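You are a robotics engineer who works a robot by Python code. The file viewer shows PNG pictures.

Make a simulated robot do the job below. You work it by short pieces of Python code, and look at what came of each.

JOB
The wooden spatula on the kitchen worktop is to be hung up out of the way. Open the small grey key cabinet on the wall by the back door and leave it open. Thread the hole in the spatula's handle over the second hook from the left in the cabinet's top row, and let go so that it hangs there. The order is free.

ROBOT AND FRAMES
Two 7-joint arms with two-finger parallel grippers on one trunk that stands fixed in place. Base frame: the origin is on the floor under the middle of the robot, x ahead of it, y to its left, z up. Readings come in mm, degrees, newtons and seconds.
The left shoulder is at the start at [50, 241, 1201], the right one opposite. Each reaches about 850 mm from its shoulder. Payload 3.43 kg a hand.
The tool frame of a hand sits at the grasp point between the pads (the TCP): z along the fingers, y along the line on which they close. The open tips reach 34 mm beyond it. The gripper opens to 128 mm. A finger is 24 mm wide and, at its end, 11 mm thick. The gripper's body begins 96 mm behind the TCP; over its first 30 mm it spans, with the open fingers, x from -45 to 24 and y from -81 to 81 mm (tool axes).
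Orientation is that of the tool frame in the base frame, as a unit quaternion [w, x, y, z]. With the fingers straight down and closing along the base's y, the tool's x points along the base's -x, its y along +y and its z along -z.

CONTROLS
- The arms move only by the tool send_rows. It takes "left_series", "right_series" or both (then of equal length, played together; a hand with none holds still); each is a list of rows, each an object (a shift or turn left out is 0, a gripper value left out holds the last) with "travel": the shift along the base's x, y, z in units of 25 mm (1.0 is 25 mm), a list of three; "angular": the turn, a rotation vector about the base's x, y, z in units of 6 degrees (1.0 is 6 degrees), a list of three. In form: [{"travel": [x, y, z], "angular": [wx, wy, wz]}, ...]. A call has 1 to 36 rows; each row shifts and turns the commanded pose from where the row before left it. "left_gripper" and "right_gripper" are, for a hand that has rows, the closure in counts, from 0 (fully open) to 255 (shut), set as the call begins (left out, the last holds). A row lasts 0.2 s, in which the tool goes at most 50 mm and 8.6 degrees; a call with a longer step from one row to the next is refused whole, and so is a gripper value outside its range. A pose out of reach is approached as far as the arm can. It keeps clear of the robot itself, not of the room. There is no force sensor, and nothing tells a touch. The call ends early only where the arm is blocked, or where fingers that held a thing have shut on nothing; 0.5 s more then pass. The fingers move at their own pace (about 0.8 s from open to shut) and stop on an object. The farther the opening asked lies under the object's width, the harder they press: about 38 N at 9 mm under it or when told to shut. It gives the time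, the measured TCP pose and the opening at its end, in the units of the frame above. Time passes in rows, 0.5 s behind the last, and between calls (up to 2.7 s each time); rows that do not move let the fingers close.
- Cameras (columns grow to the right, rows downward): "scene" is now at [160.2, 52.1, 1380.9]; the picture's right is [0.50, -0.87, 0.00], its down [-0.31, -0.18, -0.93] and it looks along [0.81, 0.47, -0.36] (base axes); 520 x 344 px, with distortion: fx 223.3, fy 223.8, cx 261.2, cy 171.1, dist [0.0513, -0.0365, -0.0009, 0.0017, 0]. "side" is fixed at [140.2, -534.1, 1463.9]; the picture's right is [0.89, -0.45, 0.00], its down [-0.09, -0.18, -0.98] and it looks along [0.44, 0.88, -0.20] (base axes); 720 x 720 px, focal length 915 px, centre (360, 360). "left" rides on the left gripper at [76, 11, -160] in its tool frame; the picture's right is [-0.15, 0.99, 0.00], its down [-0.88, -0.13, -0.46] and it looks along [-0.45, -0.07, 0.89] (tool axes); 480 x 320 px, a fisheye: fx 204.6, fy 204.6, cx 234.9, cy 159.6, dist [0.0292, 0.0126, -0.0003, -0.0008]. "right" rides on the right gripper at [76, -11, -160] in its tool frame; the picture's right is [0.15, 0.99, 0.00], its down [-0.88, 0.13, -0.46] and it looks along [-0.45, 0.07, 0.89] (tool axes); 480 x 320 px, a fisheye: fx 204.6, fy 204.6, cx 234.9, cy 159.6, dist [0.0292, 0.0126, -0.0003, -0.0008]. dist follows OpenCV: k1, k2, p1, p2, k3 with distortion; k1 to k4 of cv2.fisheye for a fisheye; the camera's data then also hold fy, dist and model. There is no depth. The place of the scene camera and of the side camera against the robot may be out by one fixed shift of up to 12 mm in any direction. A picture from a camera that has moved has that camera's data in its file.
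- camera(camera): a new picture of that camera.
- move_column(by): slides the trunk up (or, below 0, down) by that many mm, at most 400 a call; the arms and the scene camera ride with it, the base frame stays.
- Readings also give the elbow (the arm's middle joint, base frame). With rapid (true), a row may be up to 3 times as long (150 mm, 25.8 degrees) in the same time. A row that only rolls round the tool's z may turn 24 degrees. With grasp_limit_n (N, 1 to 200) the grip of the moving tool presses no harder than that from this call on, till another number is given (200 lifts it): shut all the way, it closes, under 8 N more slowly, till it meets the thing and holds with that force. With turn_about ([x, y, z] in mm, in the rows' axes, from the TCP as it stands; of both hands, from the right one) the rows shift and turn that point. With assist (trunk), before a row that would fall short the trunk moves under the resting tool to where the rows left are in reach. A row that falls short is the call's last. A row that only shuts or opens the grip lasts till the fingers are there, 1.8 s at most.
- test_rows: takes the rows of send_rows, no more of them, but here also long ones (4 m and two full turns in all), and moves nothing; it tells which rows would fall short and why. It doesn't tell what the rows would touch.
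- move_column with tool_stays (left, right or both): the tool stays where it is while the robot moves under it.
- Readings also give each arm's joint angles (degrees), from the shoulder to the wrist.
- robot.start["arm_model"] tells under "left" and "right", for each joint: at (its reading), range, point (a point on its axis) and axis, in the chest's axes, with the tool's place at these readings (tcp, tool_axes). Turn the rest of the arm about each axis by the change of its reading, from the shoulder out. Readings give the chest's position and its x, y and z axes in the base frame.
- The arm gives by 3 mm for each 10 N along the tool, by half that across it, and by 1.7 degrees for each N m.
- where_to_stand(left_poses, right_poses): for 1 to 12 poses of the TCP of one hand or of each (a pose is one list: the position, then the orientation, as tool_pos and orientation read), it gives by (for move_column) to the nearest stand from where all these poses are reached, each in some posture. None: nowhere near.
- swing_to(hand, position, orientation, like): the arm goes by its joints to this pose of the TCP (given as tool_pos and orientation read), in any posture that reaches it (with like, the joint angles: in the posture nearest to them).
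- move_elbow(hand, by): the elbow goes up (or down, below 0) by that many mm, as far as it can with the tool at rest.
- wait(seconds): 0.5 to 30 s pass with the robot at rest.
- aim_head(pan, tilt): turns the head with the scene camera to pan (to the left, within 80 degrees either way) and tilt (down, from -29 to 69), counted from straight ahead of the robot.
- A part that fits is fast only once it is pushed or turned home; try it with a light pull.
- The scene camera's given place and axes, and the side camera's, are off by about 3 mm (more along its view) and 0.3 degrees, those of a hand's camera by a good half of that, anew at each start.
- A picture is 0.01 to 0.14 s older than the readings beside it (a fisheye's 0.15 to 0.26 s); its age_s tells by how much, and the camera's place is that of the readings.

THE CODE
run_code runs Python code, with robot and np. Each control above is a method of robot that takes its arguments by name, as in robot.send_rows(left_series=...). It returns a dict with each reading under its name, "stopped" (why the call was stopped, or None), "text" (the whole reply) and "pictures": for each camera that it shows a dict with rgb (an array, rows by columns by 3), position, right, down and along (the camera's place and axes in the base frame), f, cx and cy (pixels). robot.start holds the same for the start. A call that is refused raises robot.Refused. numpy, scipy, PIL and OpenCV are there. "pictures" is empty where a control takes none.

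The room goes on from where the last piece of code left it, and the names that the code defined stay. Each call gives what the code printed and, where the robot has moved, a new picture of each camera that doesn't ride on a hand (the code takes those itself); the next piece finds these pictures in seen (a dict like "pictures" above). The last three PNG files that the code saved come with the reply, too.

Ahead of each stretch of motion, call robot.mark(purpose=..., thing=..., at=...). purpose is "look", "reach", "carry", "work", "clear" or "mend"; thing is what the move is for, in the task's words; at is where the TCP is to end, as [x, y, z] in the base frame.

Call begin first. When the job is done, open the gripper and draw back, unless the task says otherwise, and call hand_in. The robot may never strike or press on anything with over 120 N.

Request:
begin()

```text
The code runs in /workdir/runs/start0.
t: 0.0
left_tool_pos: [404.9, 241.5, 1314.4]
left_orientation: [0.0, 0.0, 1.0, -0.001]
left_finger_gap: 127.9
left_joint angles: [145.7, 36.9, -108.1, 78.1, -49.7, 115.2, -136.8]
left_elbow: [201.1, 412.6, 1410.7]
right_tool_pos: [304.6, 5.2, 1388.6]
right_orientation: [0.0, 0.0, 1.0, 0.001]
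right_finger_gap: 128.0
right_joint angles: [155.1, 1.8, -101.6, 58.5, -27.5, 115.2, -115.2]
right_elbow: [181.4, -230.7, 1479.7]
trunk travel left (down, up): [-372.0, 29.0]
chest position: [-0.6, 0.1, 1201.4]
chest axes: [[1.0, 0.0004, 0.0], [-0.0004, 1.0, 0.0], [0.0, 0.0, 1.0]]
head pan, tilt: [30.0, 21.1]
at 0 s; pictures: scene, side
```

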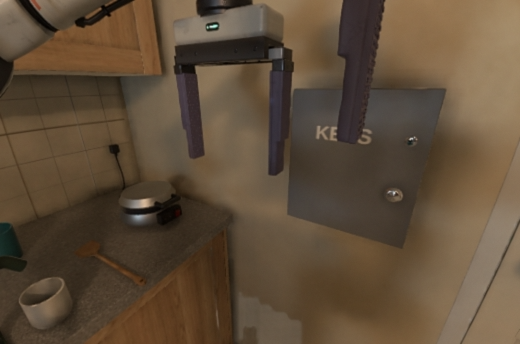

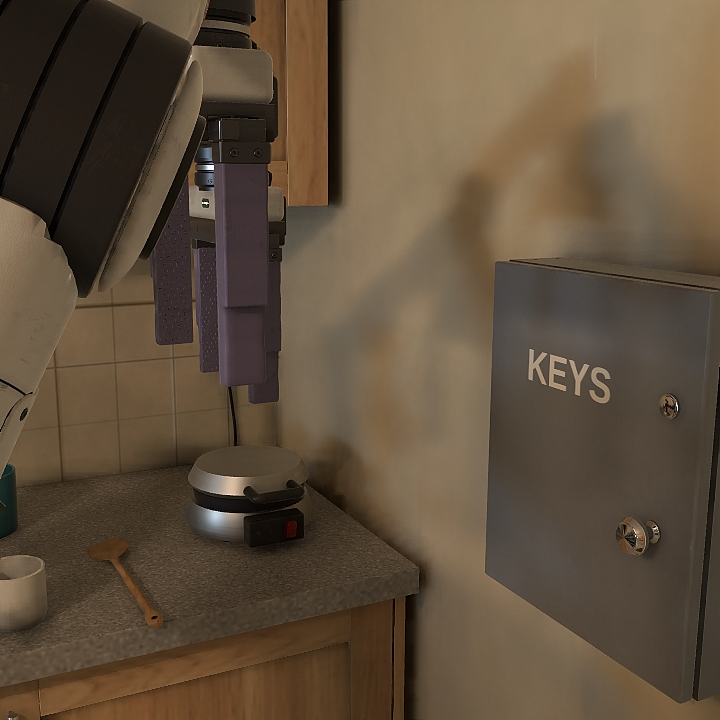

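```python
import json
from PIL import Image
s=robot.start
print(s.keys())
print(s['text'])
for k,p in s['pictures'].items():
    print(k,{a:b for a,b in p.items() if a!='rgb'})
print(json.dumps(s['arm_model'],default=str))
def save(p,name,scale=1,box=None):
    im=Image.fromarray(np.asarray(p['rgb']).astype('uint8'))
    if box: im=im.crop(box)
    if scale!=1: im=im.resize((int(im.width*scale),int(im.height*scale)),Image.BICUBIC)
    im.save(name)
save(s['pictures']['scene'],'scene.png',2.5)
L=robot.camera(camera='left');R=robot.camera(camera='right')
print(L['text'])
save(L['pictures']['left'],'l.png',2);save(R['pictures']['right'],'r.png',2)
```

```text
dict_keys(['stopped', 'text', 't', 'left_tool_pos', 'left_orientation', 'left_finger_gap', 'left_joint angles', 'left_elbow', 'right_tool_pos', 'right_orientation', 'right_finger_gap', 'right_joint angles', 'right_elbow', 'trunk travel left (down, up)', 'chest position', 'chest axes', 'head pan, tilt', 'pictures', 'arm_model'])
t: 0.0
left_tool_pos: [404.9, 241.5, 1314.4]
left_orientation: [0.0, 0.0, 1.0, -0.001]
left_finger_gap: 127.9
left_joint angles: [145.7, 36.9, -108.1, 78.1, -49.7, 115.2, -136.8]
left_elbow: [201.1, 412.6, 1410.7]
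right_tool_pos: [304.6, 5.2, 1388.6]
right_orientation: [0.0, 0.0, 1.0, 0.001]
right_finger_gap: 128.0
right_joint angles: [155.1, 1.8, -101.6, 58.5, -27.5, 115.2, -115.2]
right_elbow: [181.4, -230.7, 1479.7]
trunk travel left (down, up): [-372.0, 29.0]
chest position: [-0.6, 0.1, 1201.4]
chest axes: [[1.0, 0.0004, 0.0], [-0.0004, 1.0, 0.0], [0.0, 0.0, 1.0]]
head pan, tilt: [30.0, 21.1]
scene {'position': array([ 160.2,   52.1, 1380.9]), 'right': array([ 0.5  , -0.866,  0.   ]), 'down': array([-0.3122, -0.1803, -0.9328]), 'along': array([ 0.8078,  0.4664, -0.3605]), 'f': 223.3, 'cx': 261.2, 'cy': 171.1, 'fy': 223.8, 'dist': array([ 0.0513, -0.0365, -0.0009,  0.0017,  0.    ]), 'model': 'radial', 'age_s': 0.117}
right {'position': array([ 228.9,   -7.9, 1548.3]), 'right': array([-0.1476,  0.9891,  0.0014]), 'down': array([0.8797, 0.1306, 0.4572]), 'along': array([ 0.452 ,  0.0687, -0.8893]), 'f': 204.6, 'cx': 234.9, 'cy': 159.6, 'fy': 204.6, 'dist': array([ 0.0292,  0.0126, -0.0003, -0.0008]), 'model': 'fisheye', 'age_s': 0.18}
left {'position': array([ 330.1,  251.3, 1474.6]), 'right': array([0.1451, 0.9894, 0.0014]), 'down': array([ 0.881 , -0.1299,  0.4549]), 'along': array([ 0.4503, -0.0648, -0.8905]), 'f': 204.6, 'cx': 234.9, 'cy': 159.6, 'fy': 204.6, 'dist': array([ 0.0292,  0.0126, -0.0003, -0.0008]), 'model': 'fisheye', 'age_s': 0.242}
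side {'position': array([ 140.2, -534.1, 1463.9]), 'right': array([ 0.8938, -0.4484,  0.    ]), 'down': array([-0.0879, -0.1752, -0.9806]), 'along': array([ 0.4397,  0.8765, -0.1961]), 'f': 914.9, 'cx': 360.0, 'cy': 360.0, 'age_s': 0.099}
{"left": {"at": [145.66, 36.92, -108.15, 78.11, -49.73, 115.16, -136.78], "range": [[-66.0, 170.0], [-23.0, 147.0], [-147.0, 147.0], [2.0, 144.0], [-164.0, 164.0], [-115.0, 115.0], [-172.0, 172.0]], "point": [[50.0, 176.8, 0.0], [50.0, 241.2, 0.0], [91.9, 297.0, 61.4], [201.4, 412.2, 210.6], [271.1, 367.6, 263.1], [405.7, 241.2, 349.9], [405.7, 241.1, 294.9]], "axis": [[0.0, -1.0, 0.0], [-0.8257, 0.0, 0.564], [-0.4509, -0.6007, -0.6602], [0.6792, 0.249, -0.6905], [-0.6596, 0.6197, -0.4253], [0.6847, 0.7288, 0.0001], [-0.0002, 0.0, 1.0]], "slides": [false, false, false, false, false, false, false], "tcp": [405.7, 241.1, 113.9], "tool_axes": [[-1.0, -0.0001, -0.0002], [-0.0001, 1.0, 0.0], [0.0002, 0.0, -1.0]]}, "right": {"at": [155.15, 1.8, -101.55, 58.45, -27.47, 115.16, -115.2], "range": [[-66.0, 170.0], [-23.0, 147.0], [-147.0, 147.0], [2.0, 144.0], [-164.0, 164.0], [-115.0, 115.0], [-172.0, 172.0]], "point": [[50.0, -176.7, 0.0], [50.0, -241.1, 0.0], [89.1, -244.1, 84.3], [184.1, -231.3, 280.0], [226.3, -163.6, 337.0], [305.0, 3.3, 424.1], [305.0, 3.4, 369.1]], "axis": [[0.0, -1.0, 0.0], [0.9074, 0.0, -0.4203], [0.4201, -0.0314, 0.9069], [-0.8864, 0.2002, 0.4175], [0.3857, 0.8181, 0.4266], [-0.9046, 0.4264, 0.0003], [0.0004, 0.0016, -1.0]], "slides": [false, false, false, false, false, false, false], "tcp": [305.1, 3.7, 188.1], "tool_axes": [[-1.0, 0.0006, -0.0004], [0.0006, 1.0, 0.0016], [0.0004, 0.0016, -1.0]]}}
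taken
at 0 s; pictures: scene.png, l.png, r.png
```

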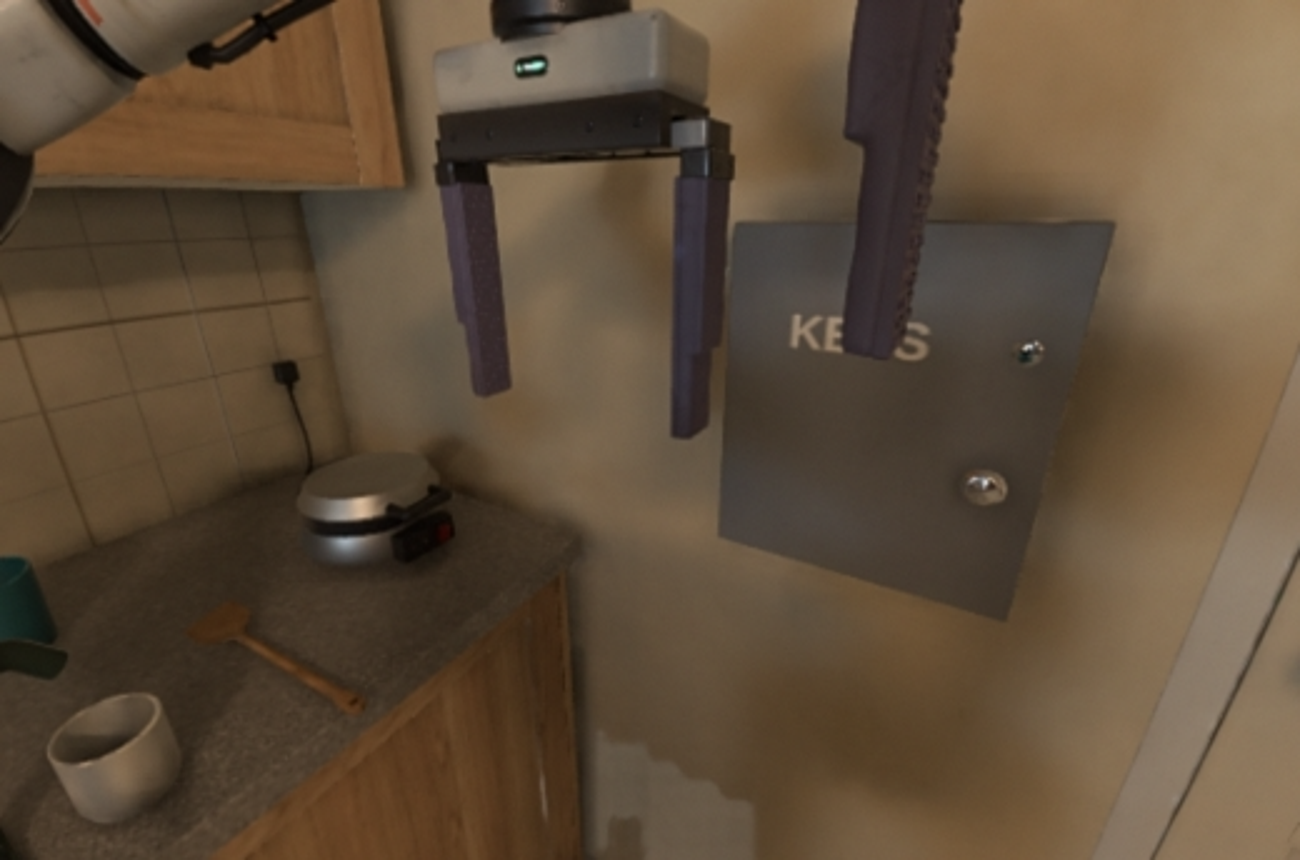

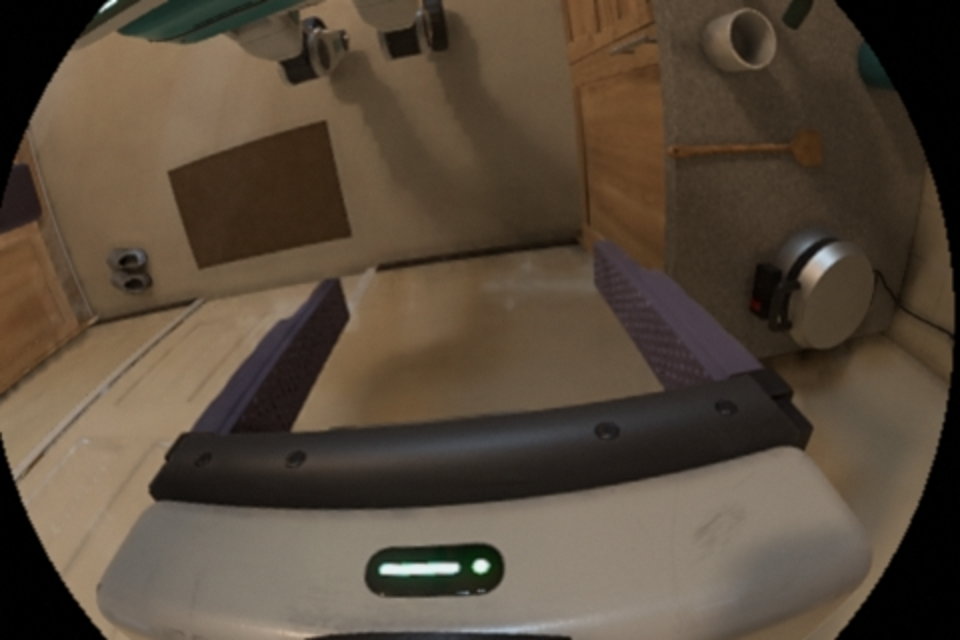

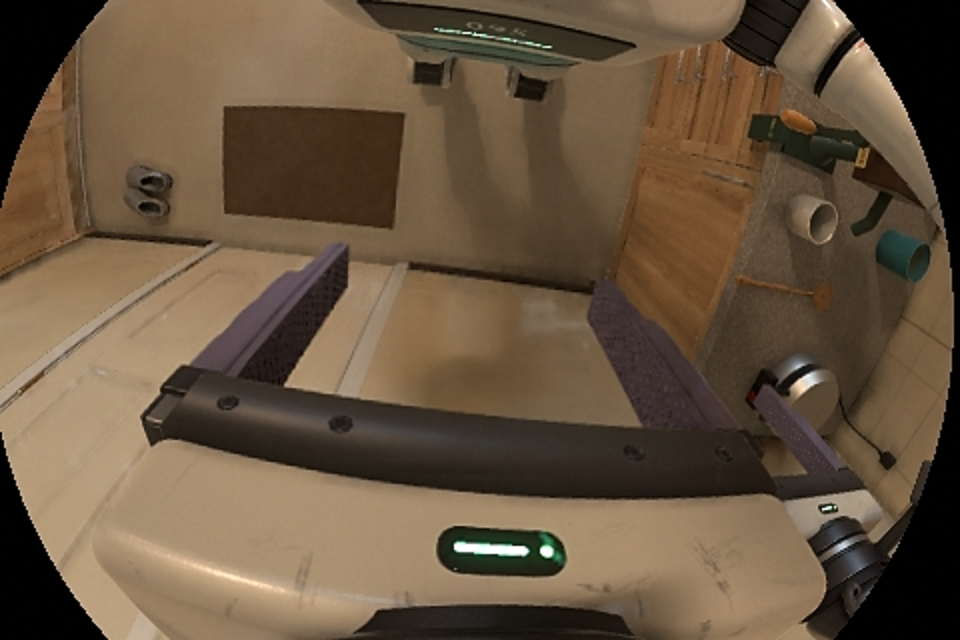

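```python
import cv2
from scipy.spatial.transform import Rotation as Rot
from scipy.optimize import least_squares
def Kmat(p): return np.array([[p['f'],0,p['cx']],[0,p.get('fy',p['f']),p['cy']],[0,0,1.]])
def Rc(p):
    M=np.array([p['right'],p['down'],p['along']],float).T
    u,_,vt=np.linalg.svd(M); return u@vt
def ray(p,u,v):
    pt=np.array([[[u,v]]],float); K=Kmat(p)
    if p.get('model')=='fisheye': xy=cv2.fisheye.undistortPoints(pt,K,np.array(p['dist'],float))[0,0]
    elif 'dist' in p: xy=cv2.undistortPointsIter(pt,K,np.array(p['dist'],float),None,None,(3,100,1e-9))[0,0]
    else: xy=[(u-p['cx'])/p['f'],(v-p['cy'])/p['f']]
    d=Rc(p)@np.array([xy[0],xy[1],1.]); return np.array(p['position'],float),d/np.linalg.norm(d)
def proj(p,X):
    X=np.atleast_2d(np.array(X,float)); c=(X-np.array(p['position']))@Rc(p); K=Kmat(p)
    if p.get('model')=='fisheye':
        r=np.hypot(c[:,0],c[:,1]); th=np.arctan2(r,c[:,2]); k=p['dist']
        td=th*(1+k[0]*th**2+k[1]*th**4+k[2]*th**6+k[3]*th**8)
        uv=np.stack([K[0,0]*td*c[:,0]/(r+1e-12)+K[0,2],K[1,1]*td*c[:,1]/(r+1e-12)+K[1,2]],1)
    else:
        uv=cv2.projectPoints(c.reshape(-1,1,3),np.zeros(3),np.zeros(3),K,np.array(p.get('dist',np.zeros(5)),float))[0][:,0]
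    return uv if len(uv)>1 else uv[0]
def tri(*obs):
    A=np.zeros((3,3));b=np.zeros(3);rs=[ray(*o) for o in obs]
    for o,d in rs:
        M=np.eye(3)-np.outer(d,d);A+=M;b+=M@o
    X=np.linalg.solve(A,b)
    return X.round(1),[round(float(np.linalg.norm(np.cross(X-o,d))),1) for o,d in rs]
def hit(p,u,v,ax,val):
    o,d=ray(p,u,v);return (o+d*(val-o[ax])/d[ax]).round(1)
from PIL import ImageDraw
def zoom(p,name,box,scale,step=10,gain=1.0,marks=None):
    a=np.clip(np.asarray(p['rgb']).astype(float)*gain,0,255).astype('uint8')
    im=Image.fromarray(a).crop(box); im=im.resize((im.width*scale,im.height*scale),Image.BICUBIC)
    d=ImageDraw.Draw(im)
    for u in range(-(-box[0]//step)*step,box[2],step):
        x=(u-box[0]+.5)*scale; d.line([(x,0),(x,7)],fill='yellow'); d.text((x+2,8),str(u),fill='yellow')
    for v in range(-(-box[1]//step)*step,box[3],step):
        y=(v-box[1]+.5)*scale; d.line([(0,y),(7,y)],fill='yellow'); d.text((9,y-5),str(v),fill='yellow')
    if marks is not None:
        for m in marks:
            x=(m[0]-box[0]+.5)*scale;y=(m[1]-box[1]+.5)*scale
            d.ellipse([x-2,y-2,x+2,y+2],outline='cyan')
    im.save(name)
P0=dict(s['pictures'])
zoom(P0['side'],'a.png',(470,240,720,720),3,20,1.5)
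zoom(P0['scene'],'b.png',(275,75,460,260),6,10,1.5)
zoom(P0['side'],'c.png',(70,520,190,650),8,10,1.7)
```

```text
at 0 s; pictures: a.png, b.png, c.png
```

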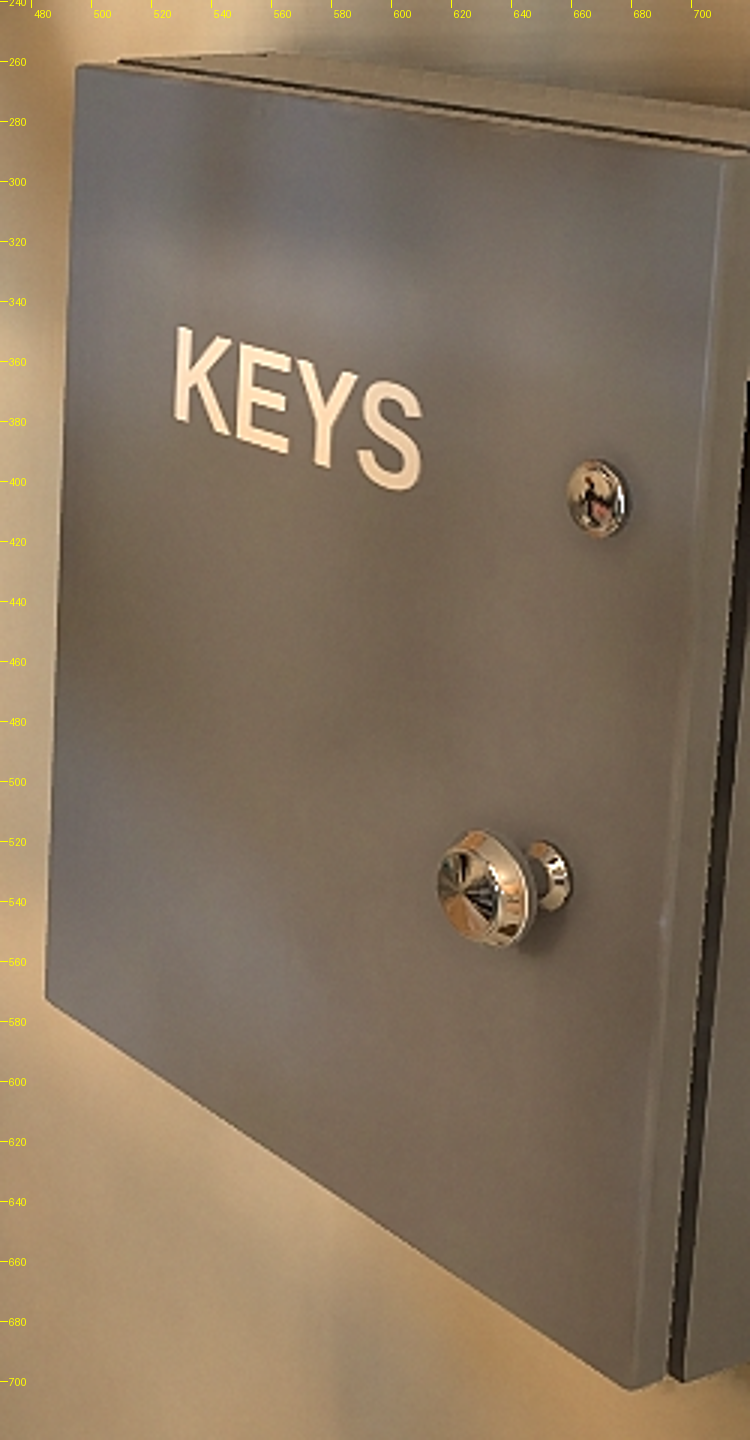

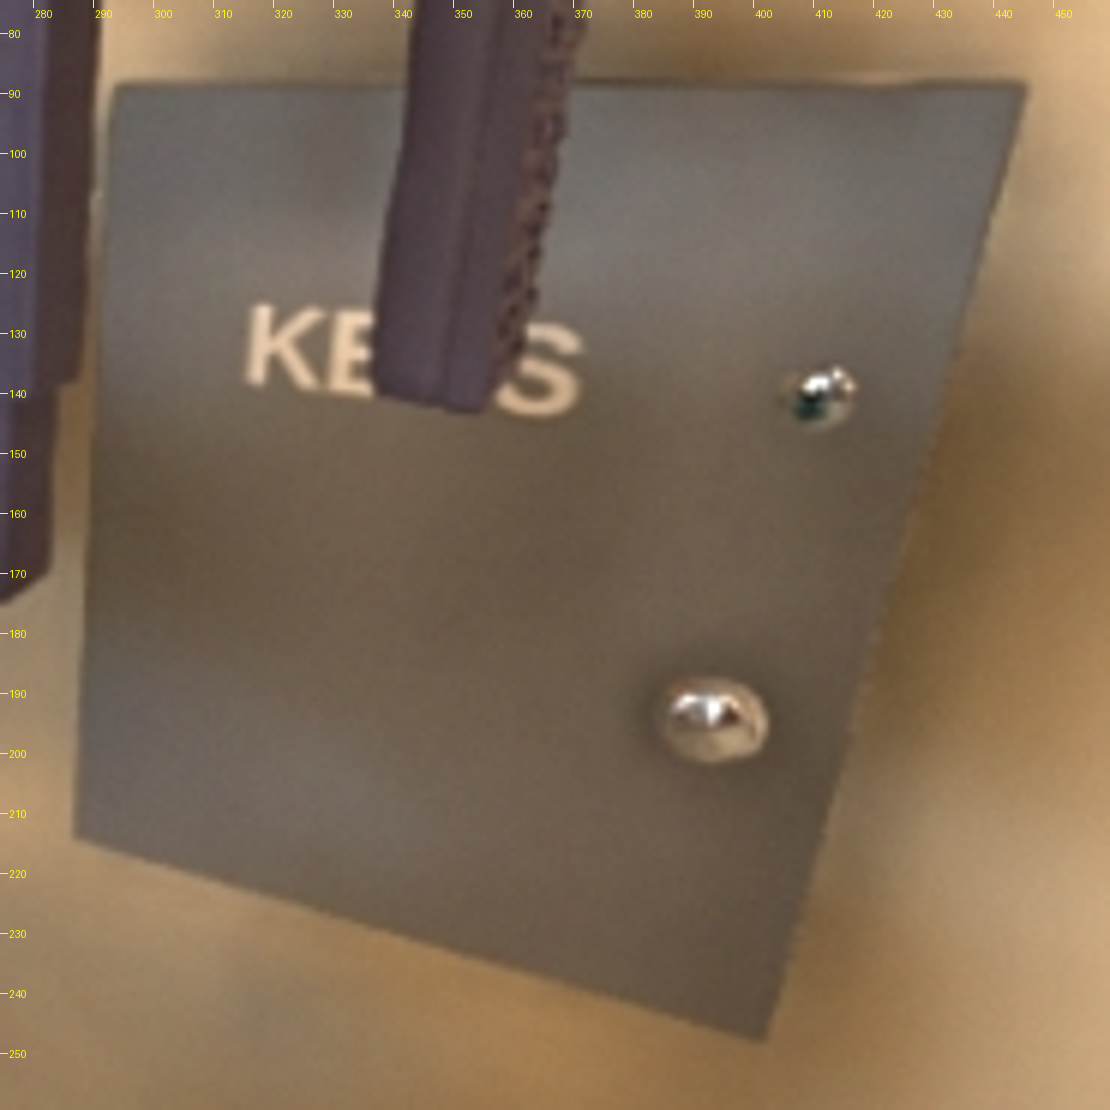

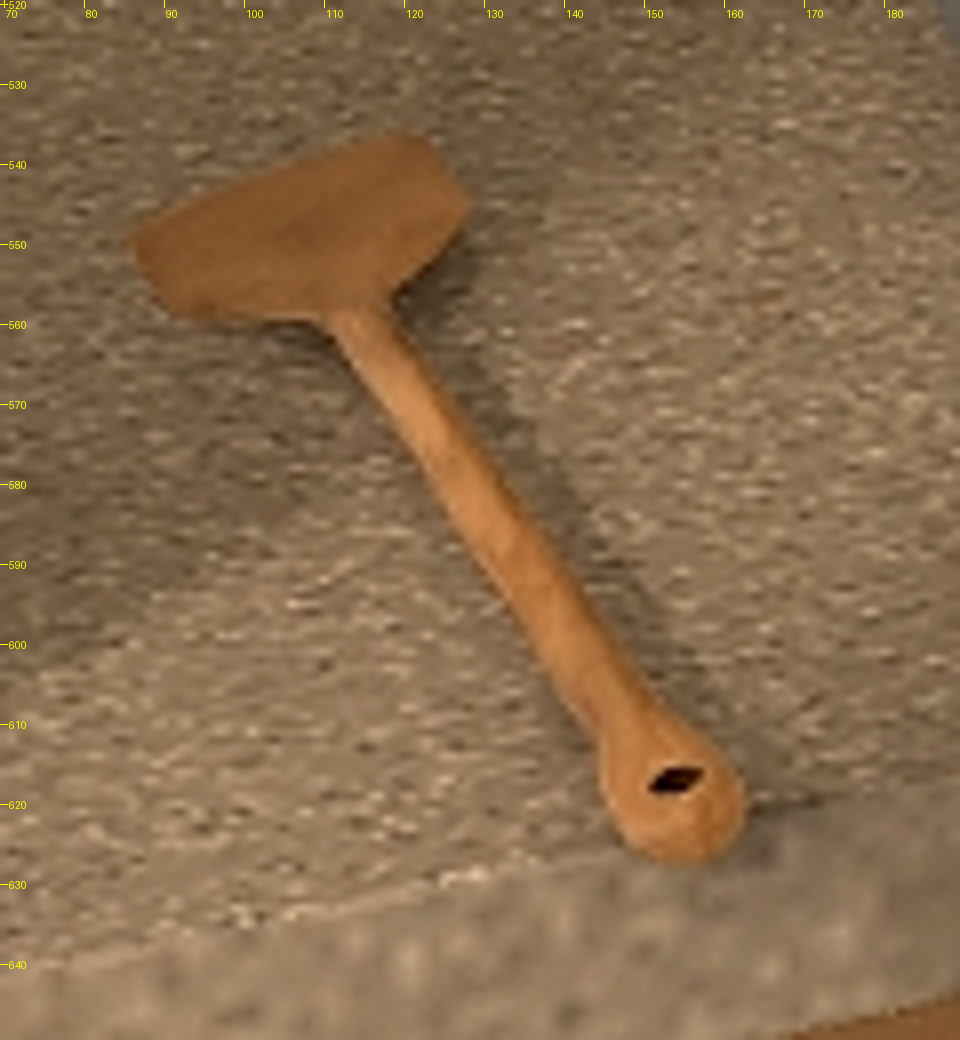

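```python
sc,sd,lc,rc=P0['scene'],P0['side'],P0['left'],P0['right']
for n,a,b in [('TL',(293.3,88.5),(495.2,261.7)),('TR',(445.8,88.3),(711,292)),('BL',(286.7,214),(484.8,572)),('BR',(402.2,248.3),(680,703)),('lock',(411.3,140.5),(668,405.5)),('knobface',(393.5,195),(623,536)),('knobmid',(393.5,194.6),(632,535.7)),('Ktop',(317,125),(529,348.5))]:
    print(n,tri((sc,*a),(sd,*b)))
zoom(sc,'a.png',(65,230,165,300),10,10,1.7)
zoom(lc,'b.png',(320,45,430,105),10,10,1.7)
zoom(rc,'c.png',(355,120,435,170),12,10,1.5)
```

```text
TL (array([ 710.7,  279.2, 1372.6]), [2.3, 2.3])
TR (array([ 708.8,  -17.4, 1373.2]), [1.9, 1.9])
BL (array([ 706.5,  278. , 1018.1]), [2.4, 2.4])
BR (array([ 706.5,  -18.4, 1017.6]), [2.0, 2.0])
lock (array([ 704.3,   15.2, 1274.2]), [2.0, 2.0])
knobface (array([ 671.9,   24.7, 1161.8]), [1.0, 1.0])
knobmid (array([ 681.7,   24.4, 1159.5]), [1.9, 1.9])
Ktop (array([ 707.1,  210.7, 1289.8]), [2.1, 2.1])
at 0 s; pictures: a.png, b.png, c.png
```

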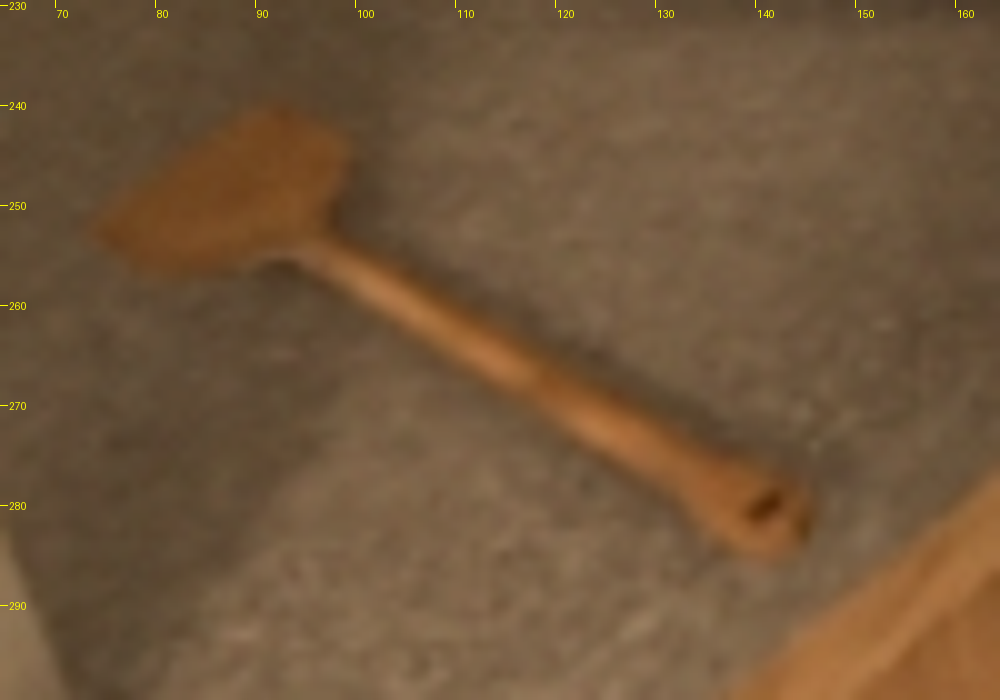

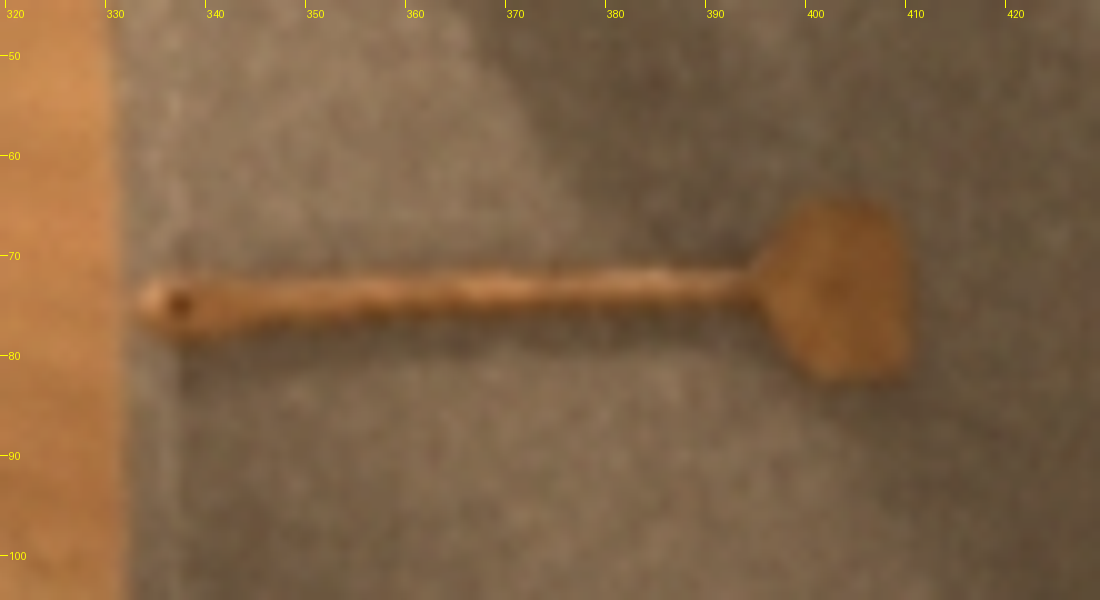

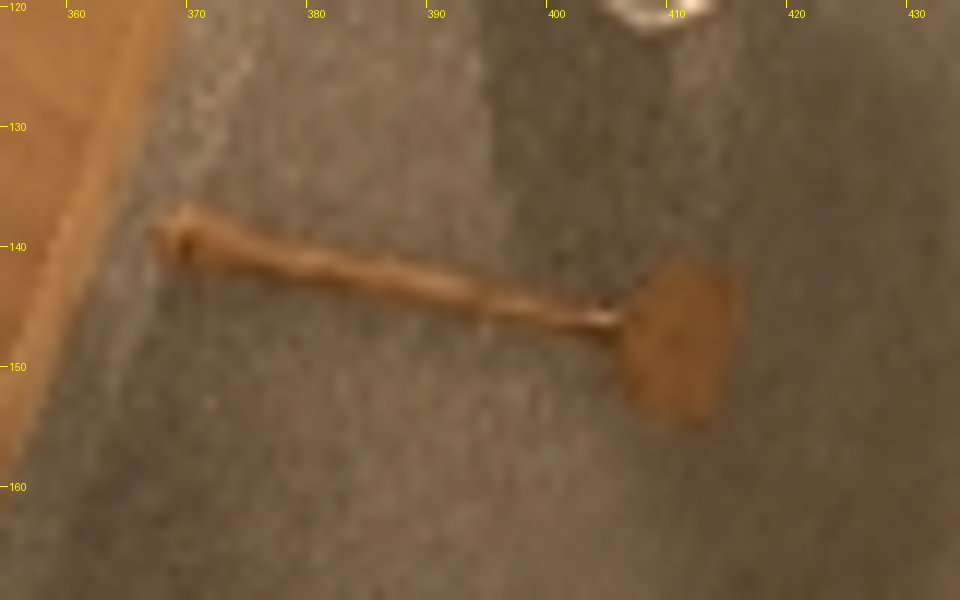

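```python
H=[(sc,141,280),(sd,153.8,617),(lc,337.4,74.8),(rc,370,139.8)]
print('hole',tri(*H),tri(*H[:2]),tri(*H[2:]))
N=[(sc,95,254),(sd,114,559),(lc,394.5,73),(rc,406,146.5)]
print('neck',tri(*N),tri(*N[:2]),tri(*N[2:]))
print('bl corner near',tri((sc,73.5,252.5),(sd,86,549.5),(lc,409,65.5),(rc,416,142.5)))
print('bl corner far',tri((sc,92,239.5),(sd,120.5,536),(lc,410.3,81.5),(rc,413.5,155)))
print('worktop corner top',tri((sc,231.5,213.5),(sd,419,567.5)))
for uv in [(70,641),(130,628.5),(190,617)]: print(hit(sd,*uv,2,900))
print('cab top back left',hit(sd,561,257,2,1373),hit(sd,561,257,1,279),hit(sd,509,260,1,279))
print('door thick',hit(sd,691,699,1,-18),hit(sd,697,700,1,-18),hit(sd,680,703,1,-18))
for uv in [(616,535),(623,536),(633,535.5),(630,516),(635,555.5),(651,531),(660,531)]: print(uv,hit(sd,*uv,1,24.5))
print('wall cab corner',tri((sc,161.5,74),(sd,328,206)))
zoom(sd,'a.png',(600,500,680,570),12,10,1.5)
zoom(sd,'b.png',(120,130,320,420),4,20,1.5)
```

```text
hole (array([387.3, 535. , 919. ]), [3.0, 2.0, 0.6, 2.9]) (array([383.3, 527.7, 924. ]), [1.4, 1.4]) (array([388.8, 534.7, 919.6]), [1.4, 1.4])
neck (array([382.6, 756.4, 910. ]), [5.0, 2.8, 1.2, 1.5]) (array([375.7, 730.1, 923.2]), [2.3, 2.3]) (array([382.9, 755.7, 912.2]), [0.7, 0.7])
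bl corner near (array([355.4, 827.9, 902.6]), [3.2, 3.1, 2.8, 2.5])
bl corner far (array([408.9, 826.9, 915.9]), [3.9, 2.6, 1.2, 1.2])
worktop corner top (array([775.1, 543.9, 902.1]), [4.0, 4.0])
[286.9 560.1 900. ]
[360.7 558.9 900. ]
[437.9 554.9 900. ]
cab top back left [ 825.7  312.4 1373. ] [ 798.6  279.  1376.6] [ 728.2  279.  1376.1]
door thick [ 720.8  -18.  1019.3] [ 728.2  -18.  1016.3] [ 707.9  -18.  1019. ]
(616, 535) [ 664.2   24.5 1165.2]
(623, 536) [ 672.1   24.5 1162.9]
(633, 535.5) [ 683.4   24.5 1161.3]
(630, 516) [ 678.6   24.5 1179.8]
(635, 555.5) [ 687.2   24.5 1142.2]
(651, 531) [ 703.9   24.5 1161.7]
(660, 531) [ 714.6   24.5 1159.8]
wall cab corner (array([ 770.2,  836.5, 1415.7]), [2.2, 2.2])
at 0 s; pictures: a.png, b.png
```

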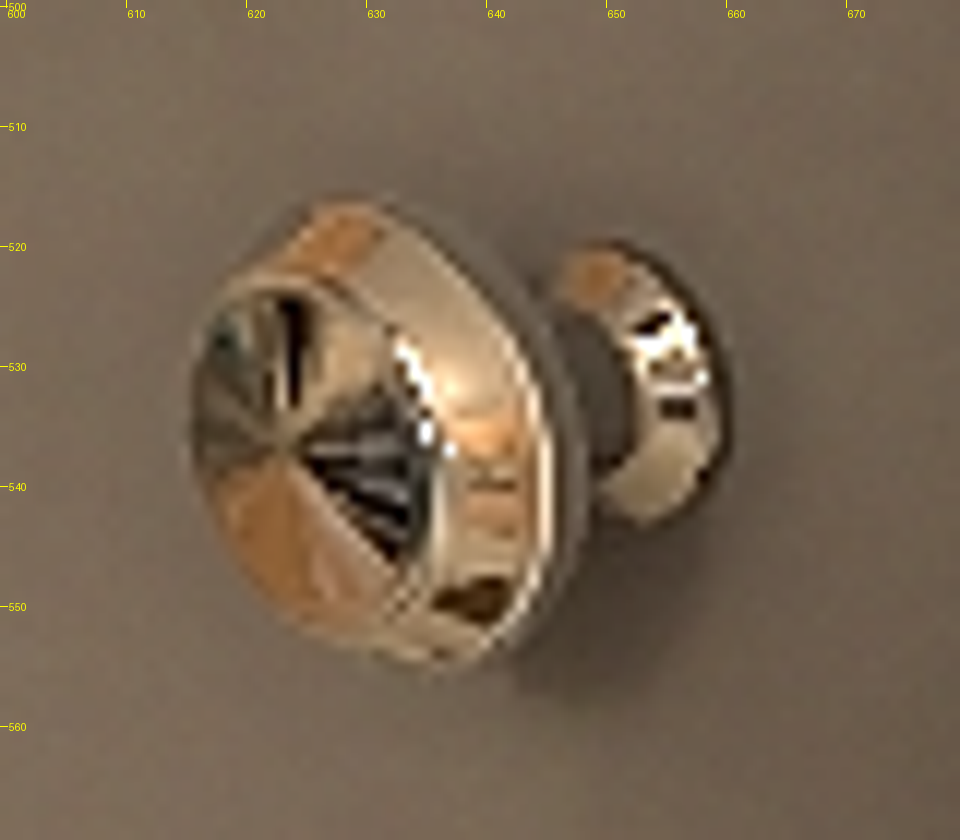

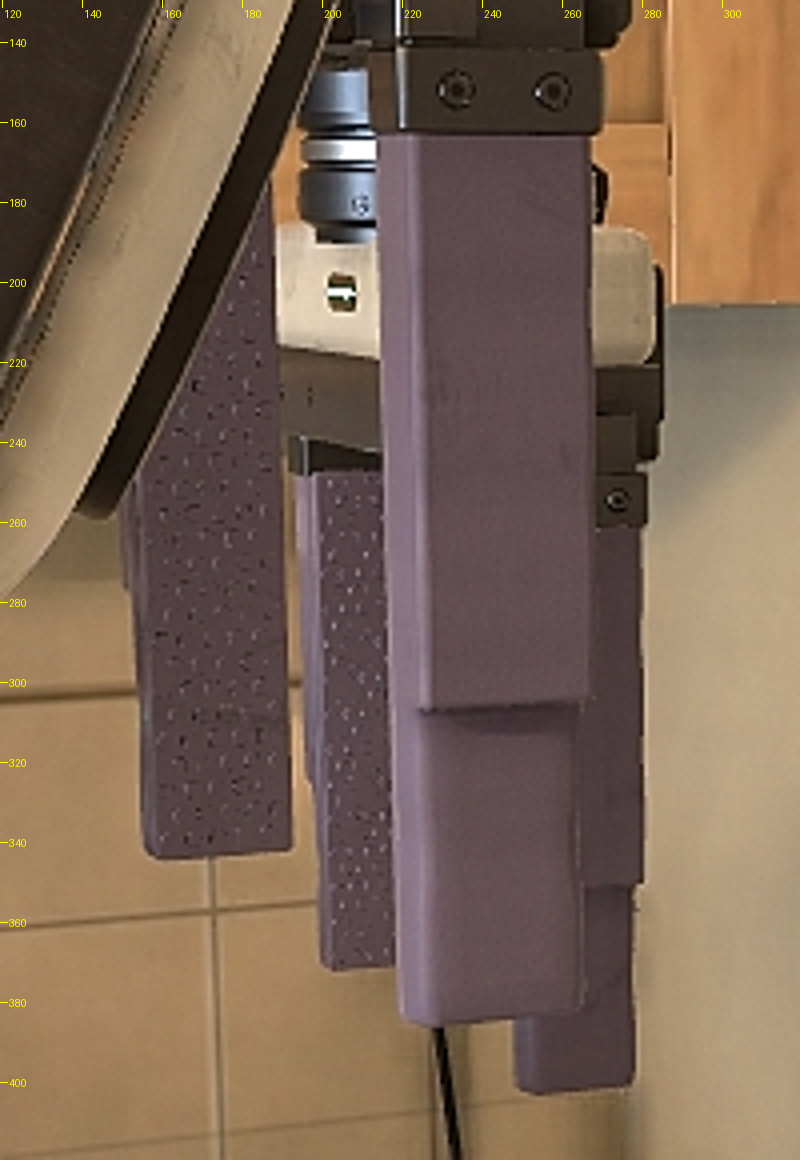

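```python
def q2R(q): return Rot.from_quat([q[1],q[2],q[3],q[0]])
def R2q(R):
    q=R.as_quat(); return [float(q[3]),float(q[0]),float(q[1]),float(q[2])]
def pose(r,h): return np.array(r[h+'_tool_pos'],float),q2R(r[h+'_orientation'])
def tips(r,h):
    p,R=pose(r,h);g=r[h+'_finger_gap']/2
    return np.array([p+R.apply([x,sg*y,34]) for sg in(1,-1) for y in (g,g+11) for x in (12,-12)])
T=np.vstack([tips(s,'left'),tips(s,'right')])
for t in T: print(t.round(1),proj(sd,t).round(1),proj(sc,t).round(1))
zoom(sd,'a.png',(140,320,300,420),7,10,1.5,proj(sd,T))
zoom(sc,'b.png',(180,120,380,190),7,10,1.5,proj(sc,T))
zoom(lc,'c.png',(140,100,340,180),7,10,1.5,proj(lc,T[:8]))
```

```text
[ 392.9  305.4 1280.3] [204.  371.1] [193.8 155. ]
[ 416.9  305.4 1280.3] [227.8 368.8] [204.9 151.3]
[ 392.9  316.4 1280.3] [200.6 369.1] [188.6 154. ]
[ 416.9  316.4 1280.3] [224.2 366.8] [199.9 150.3]
[ 392.9  177.5 1280.5] [249.4 399.1] [267.3 169.8]
[ 416.9  177.5 1280.5] [276.  396.1] [275.8 164.3]
[ 392.9  166.5 1280.5] [253.9 401.8] [275.1 171.4]
[ 416.9  166.5 1280.5] [280.8 398.8] [283.3 165.7]
[ 292.6   69.3 1354.7] [160.9 342.1] [354.4 134.7]
[ 316.6   69.3 1354.7] [195.5 339.3] [360.8 127.7]
[ 292.6   80.3 1354.8] [156.8 339.5] [333.9 132.7]
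[ 316.6   80.3 1354.8] [190.9 336.8] [342.7 126.3]
[ 292.6  -58.7 1354.5] [220.6 379.2] [205.1 168.6]
[ 316.6  -58.7 1354.5] [261.6 375.1] [520.1 164. ]
[ 292.6  -69.7 1354.5] [227.  383.2] [-425.6  148.1]
[ 316.6  -69.7 1354.5] [268.6 378.9] [377.5 168.6]
at 0 s; pictures: a.png, b.png, c.png
```

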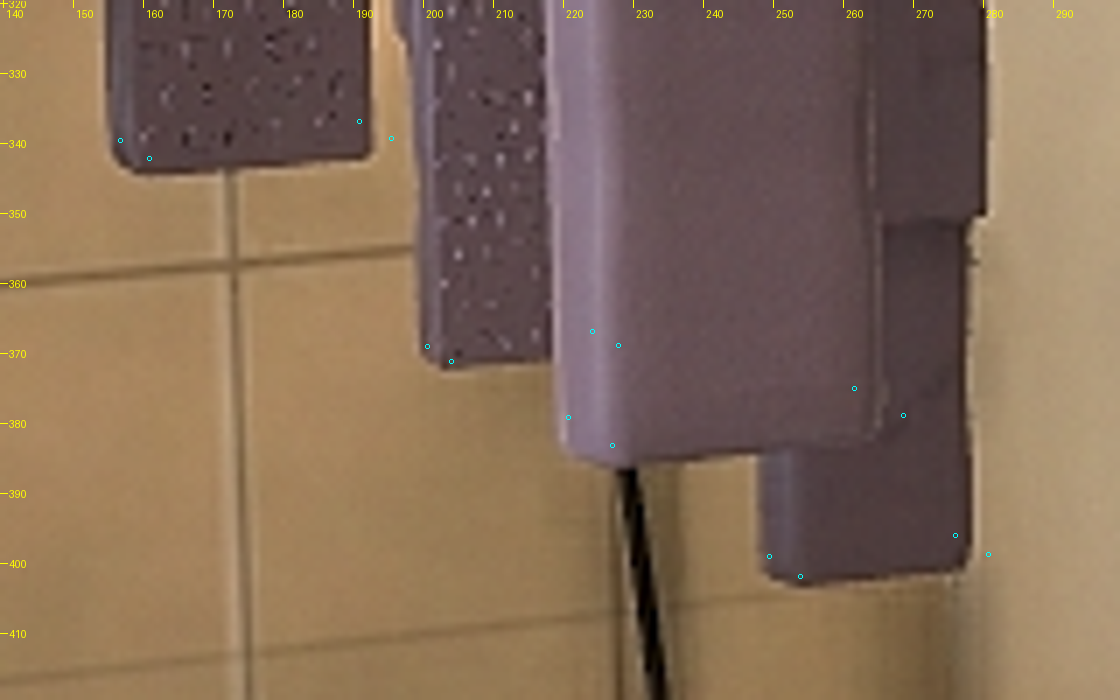

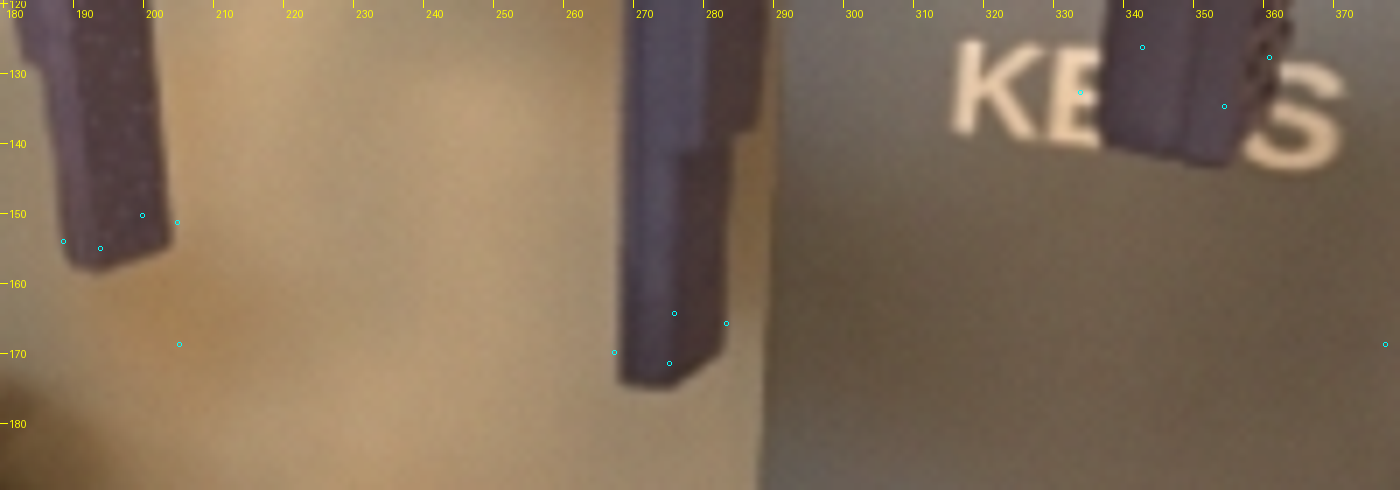

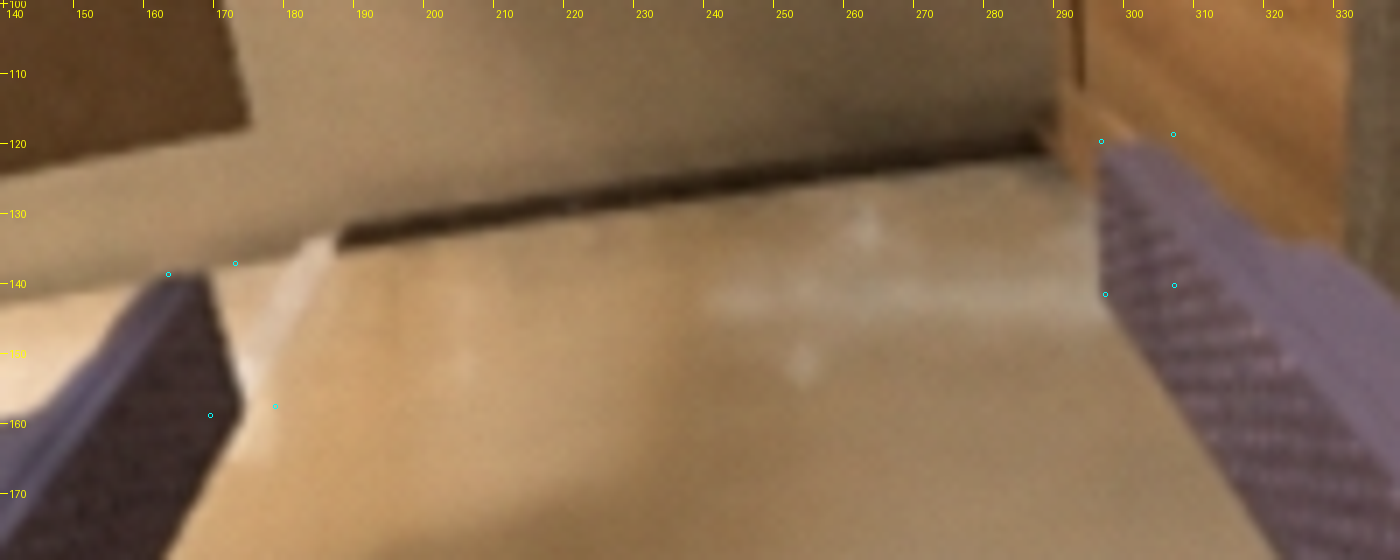

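```python
from scipy.spatial.transform import Slerp, RotationSpline
from scipy.interpolate import CubicSpline, PchipInterpolator
def Rzx(z,x):
    z=np.array(z,float);z/=np.linalg.norm(z);x=np.array(x,float);x-=z*(x@z);x/=np.linalg.norm(x)
    return Rot.from_matrix(np.array([x,np.cross(z,x),z]).T)
def rows_from(poses):
    out=[]
    for (p0,R0),(p1,R1) in zip(poses[:-1],poses[1:]):
        out.append({'travel':[float(a) for a in (np.array(p1)-np.array(p0))/25],'angular':[float(a) for a in np.degrees((R1*R0.inv()).as_rotvec())/6]})
    return out
def smooth(wps,v=38,w=7.0,nmin=3,ease=True):
    P=np.array([p for p,_ in wps],float);Rs=Rot.concatenate([R for _,R in wps])
    d=[max(np.linalg.norm(P[i+1]-P[i])/v,np.degrees((Rs[i+1]*Rs[i].inv()).magnitude())/w,1e-3) for i in range(len(P)-1)]
    t=np.r_[0,np.cumsum(d)]
    fp=PchipInterpolator(t,P);fr=Slerp(t,Rs)
    n=max(nmin,int(np.ceil(t[-1])))
    while True:
        sp=np.ones(n)
        if ease:
            for i,f in enumerate((0.35,0.75)):
                if i<n: sp[i]=min(sp[i],f);sp[-1-i]=min(sp[-1-i],f)
        tt=np.clip(np.r_[0,np.cumsum(sp)]/sp.sum()*t[-1],0,t[-1])
        ps=[(fp(a),fr(a)) for a in tt];rw=rows_from(ps)
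        if max(np.linalg.norm(r['travel']) for r in rw)*25<=min(49,v*1.25) and max(np.linalg.norm(r['angular']) for r in rw)*6<=min(8.5,w*1.2): return ps
        n+=1
AM=s['arm_model']
def fk(h,q,chest=np.array([-0.6,0.1,1201.4])):
    m=AM[h];R=np.eye(3);t=np.zeros(3);pts=[]
    for i in range(7):
        a=np.array(m['axis'][i]);a=a/np.linalg.norm(a);p=np.array(m['point'][i])
        pts.append(R@p+t+chest)
        Ri=Rot.from_rotvec(a*np.radians(q[i]-m['at'][i])).as_matrix()
        t=R@(p-Ri@p)+t;R=R@Ri
    return R@np.array(m['tcp'])+t+chest,Rot.from_matrix(R@np.array(m['tool_axes']).T),np.array(pts)
def ik(h,p,R,q0,wq=0.02):
    rg=np.array(AM[h]['range']);q0=np.clip(q0,rg[:,0]+.01,rg[:,1]-.01)
    def f(q):
        a,b,_=fk(h,q);return np.r_[a-p,np.degrees((b*R.inv()).as_rotvec())*4,wq*(q-q0)]
    r=least_squares(f,q0,bounds=(rg[:,0],rg[:,1]));return r.x,np.linalg.norm(r.fun[:6])
hinge=np.array([720,279,0.]);knob0=np.array([686,24.5,1163.])
def knob_at(a,hg=None,k0=None):
    hg=hinge if hg is None else hg;k0=knob0 if k0 is None else k0
    return hg+Rot.from_euler('z',-a,degrees=True).apply(k0-hg)
def Rk(psi):
    c,s_=np.cos(np.radians(psi)),np.sin(np.radians(psi));return Rzx([c,s_,0],[s_,-c,0])
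def kpose(a,psi,back=0):
    R=Rk(psi);return knob_at(a)-R.apply([0,0,22+back]),R
pl,Rl=pose(s,'left')
Rg=Rzx([0,0,-1],[0,-1,0]);Rh=Rzx([1,0,0],[0,0,1])
chain=[(pl,Rl),kpose(0,-25,70),kpose(0,-25)]+[kpose(a,p) for a,p in[(20,-35),(40,-45),(60,-52),(80,-56),(100,-58),(120,-60)]]+[kpose(120,-60,60),(np.array([385,611,1040.]),Rg),(np.array([385,611,937.]),Rg),(np.array([385,600,1020.]),Rg)]
print(robot.test_rows(left_series=rows_from(chain))['text'])
q=np.array(s['left_joint angles'])
for a,b in zip(chain[:-1],chain[1:]):
    for p,R in smooth([a,b],ease=False)[1:]: q,e=ik('left',p,R,q)
    print(b[0].round(),q.round(),round(e,1),fk('left',q)[2][3].round())
```

```text
left hand would fall short: row 1, 2 (row 1: joint 5 at its end (1 is at the shoulder); short by 5.0 mm and 2.0 degrees; another posture of the arm reaches the last pose; with assist the robot looks for a place from which the rows are in reach)
[ 603.   63. 1163.] [  24.  -15.   -6.  118. -164.   57. -110.] 0.9 [190. 158. 937.]
[ 666.   34. 1163.] [  33.  -21.   -1.  101. -164.   50. -118.] 2.8 [222. 128. 969.]
[ 583.   64. 1163.] [  25.  -14.    1.  119. -148.   65. -119.] 0.0 [194. 166. 937.]
[ 515.  121. 1163.] [  22.   -4.   12.  128. -124.   78. -121.] 0.0 [182. 224. 921.]
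[ 469.  199. 1163.] [  21.    6.   28.  126. -101.   89. -123.] 0.0 [178. 282. 921.]
[ 451.  287. 1163.] [  24.   16.   40.  114.  -86.   98. -127.] 0.0 [182. 337. 938.]
[ 464.  375. 1163.] [  30.   26.   44.   94.  -80.  105. -135.] 0.0 [196. 392. 972.]
[ 506.  455. 1163.] [  43.   38.   37.   64.  -82.  110. -150.] 0.0 [ 221.  442. 1038.]
[ 476.  507. 1163.] [  44.   46.   38.   53.  -80.  115. -154.] 0.0 [ 204.  472. 1063.]
[ 385.  611. 1040.] [  43.   76.  -15.   76. -109.  115. -101.] 0.0 [ 119.  541. 1155.]
[385. 611. 937.] [  21.   77.  -12.   78. -104.   97.  -99.] 0.0 [  94.  543. 1142.]
[ 385.  600. 1020.] [  36.   77.  -13.   80. -105.  111.  -98.] 0.0 [ 108.  543. 1154.]
at 0 s; pictures: scene, side
```

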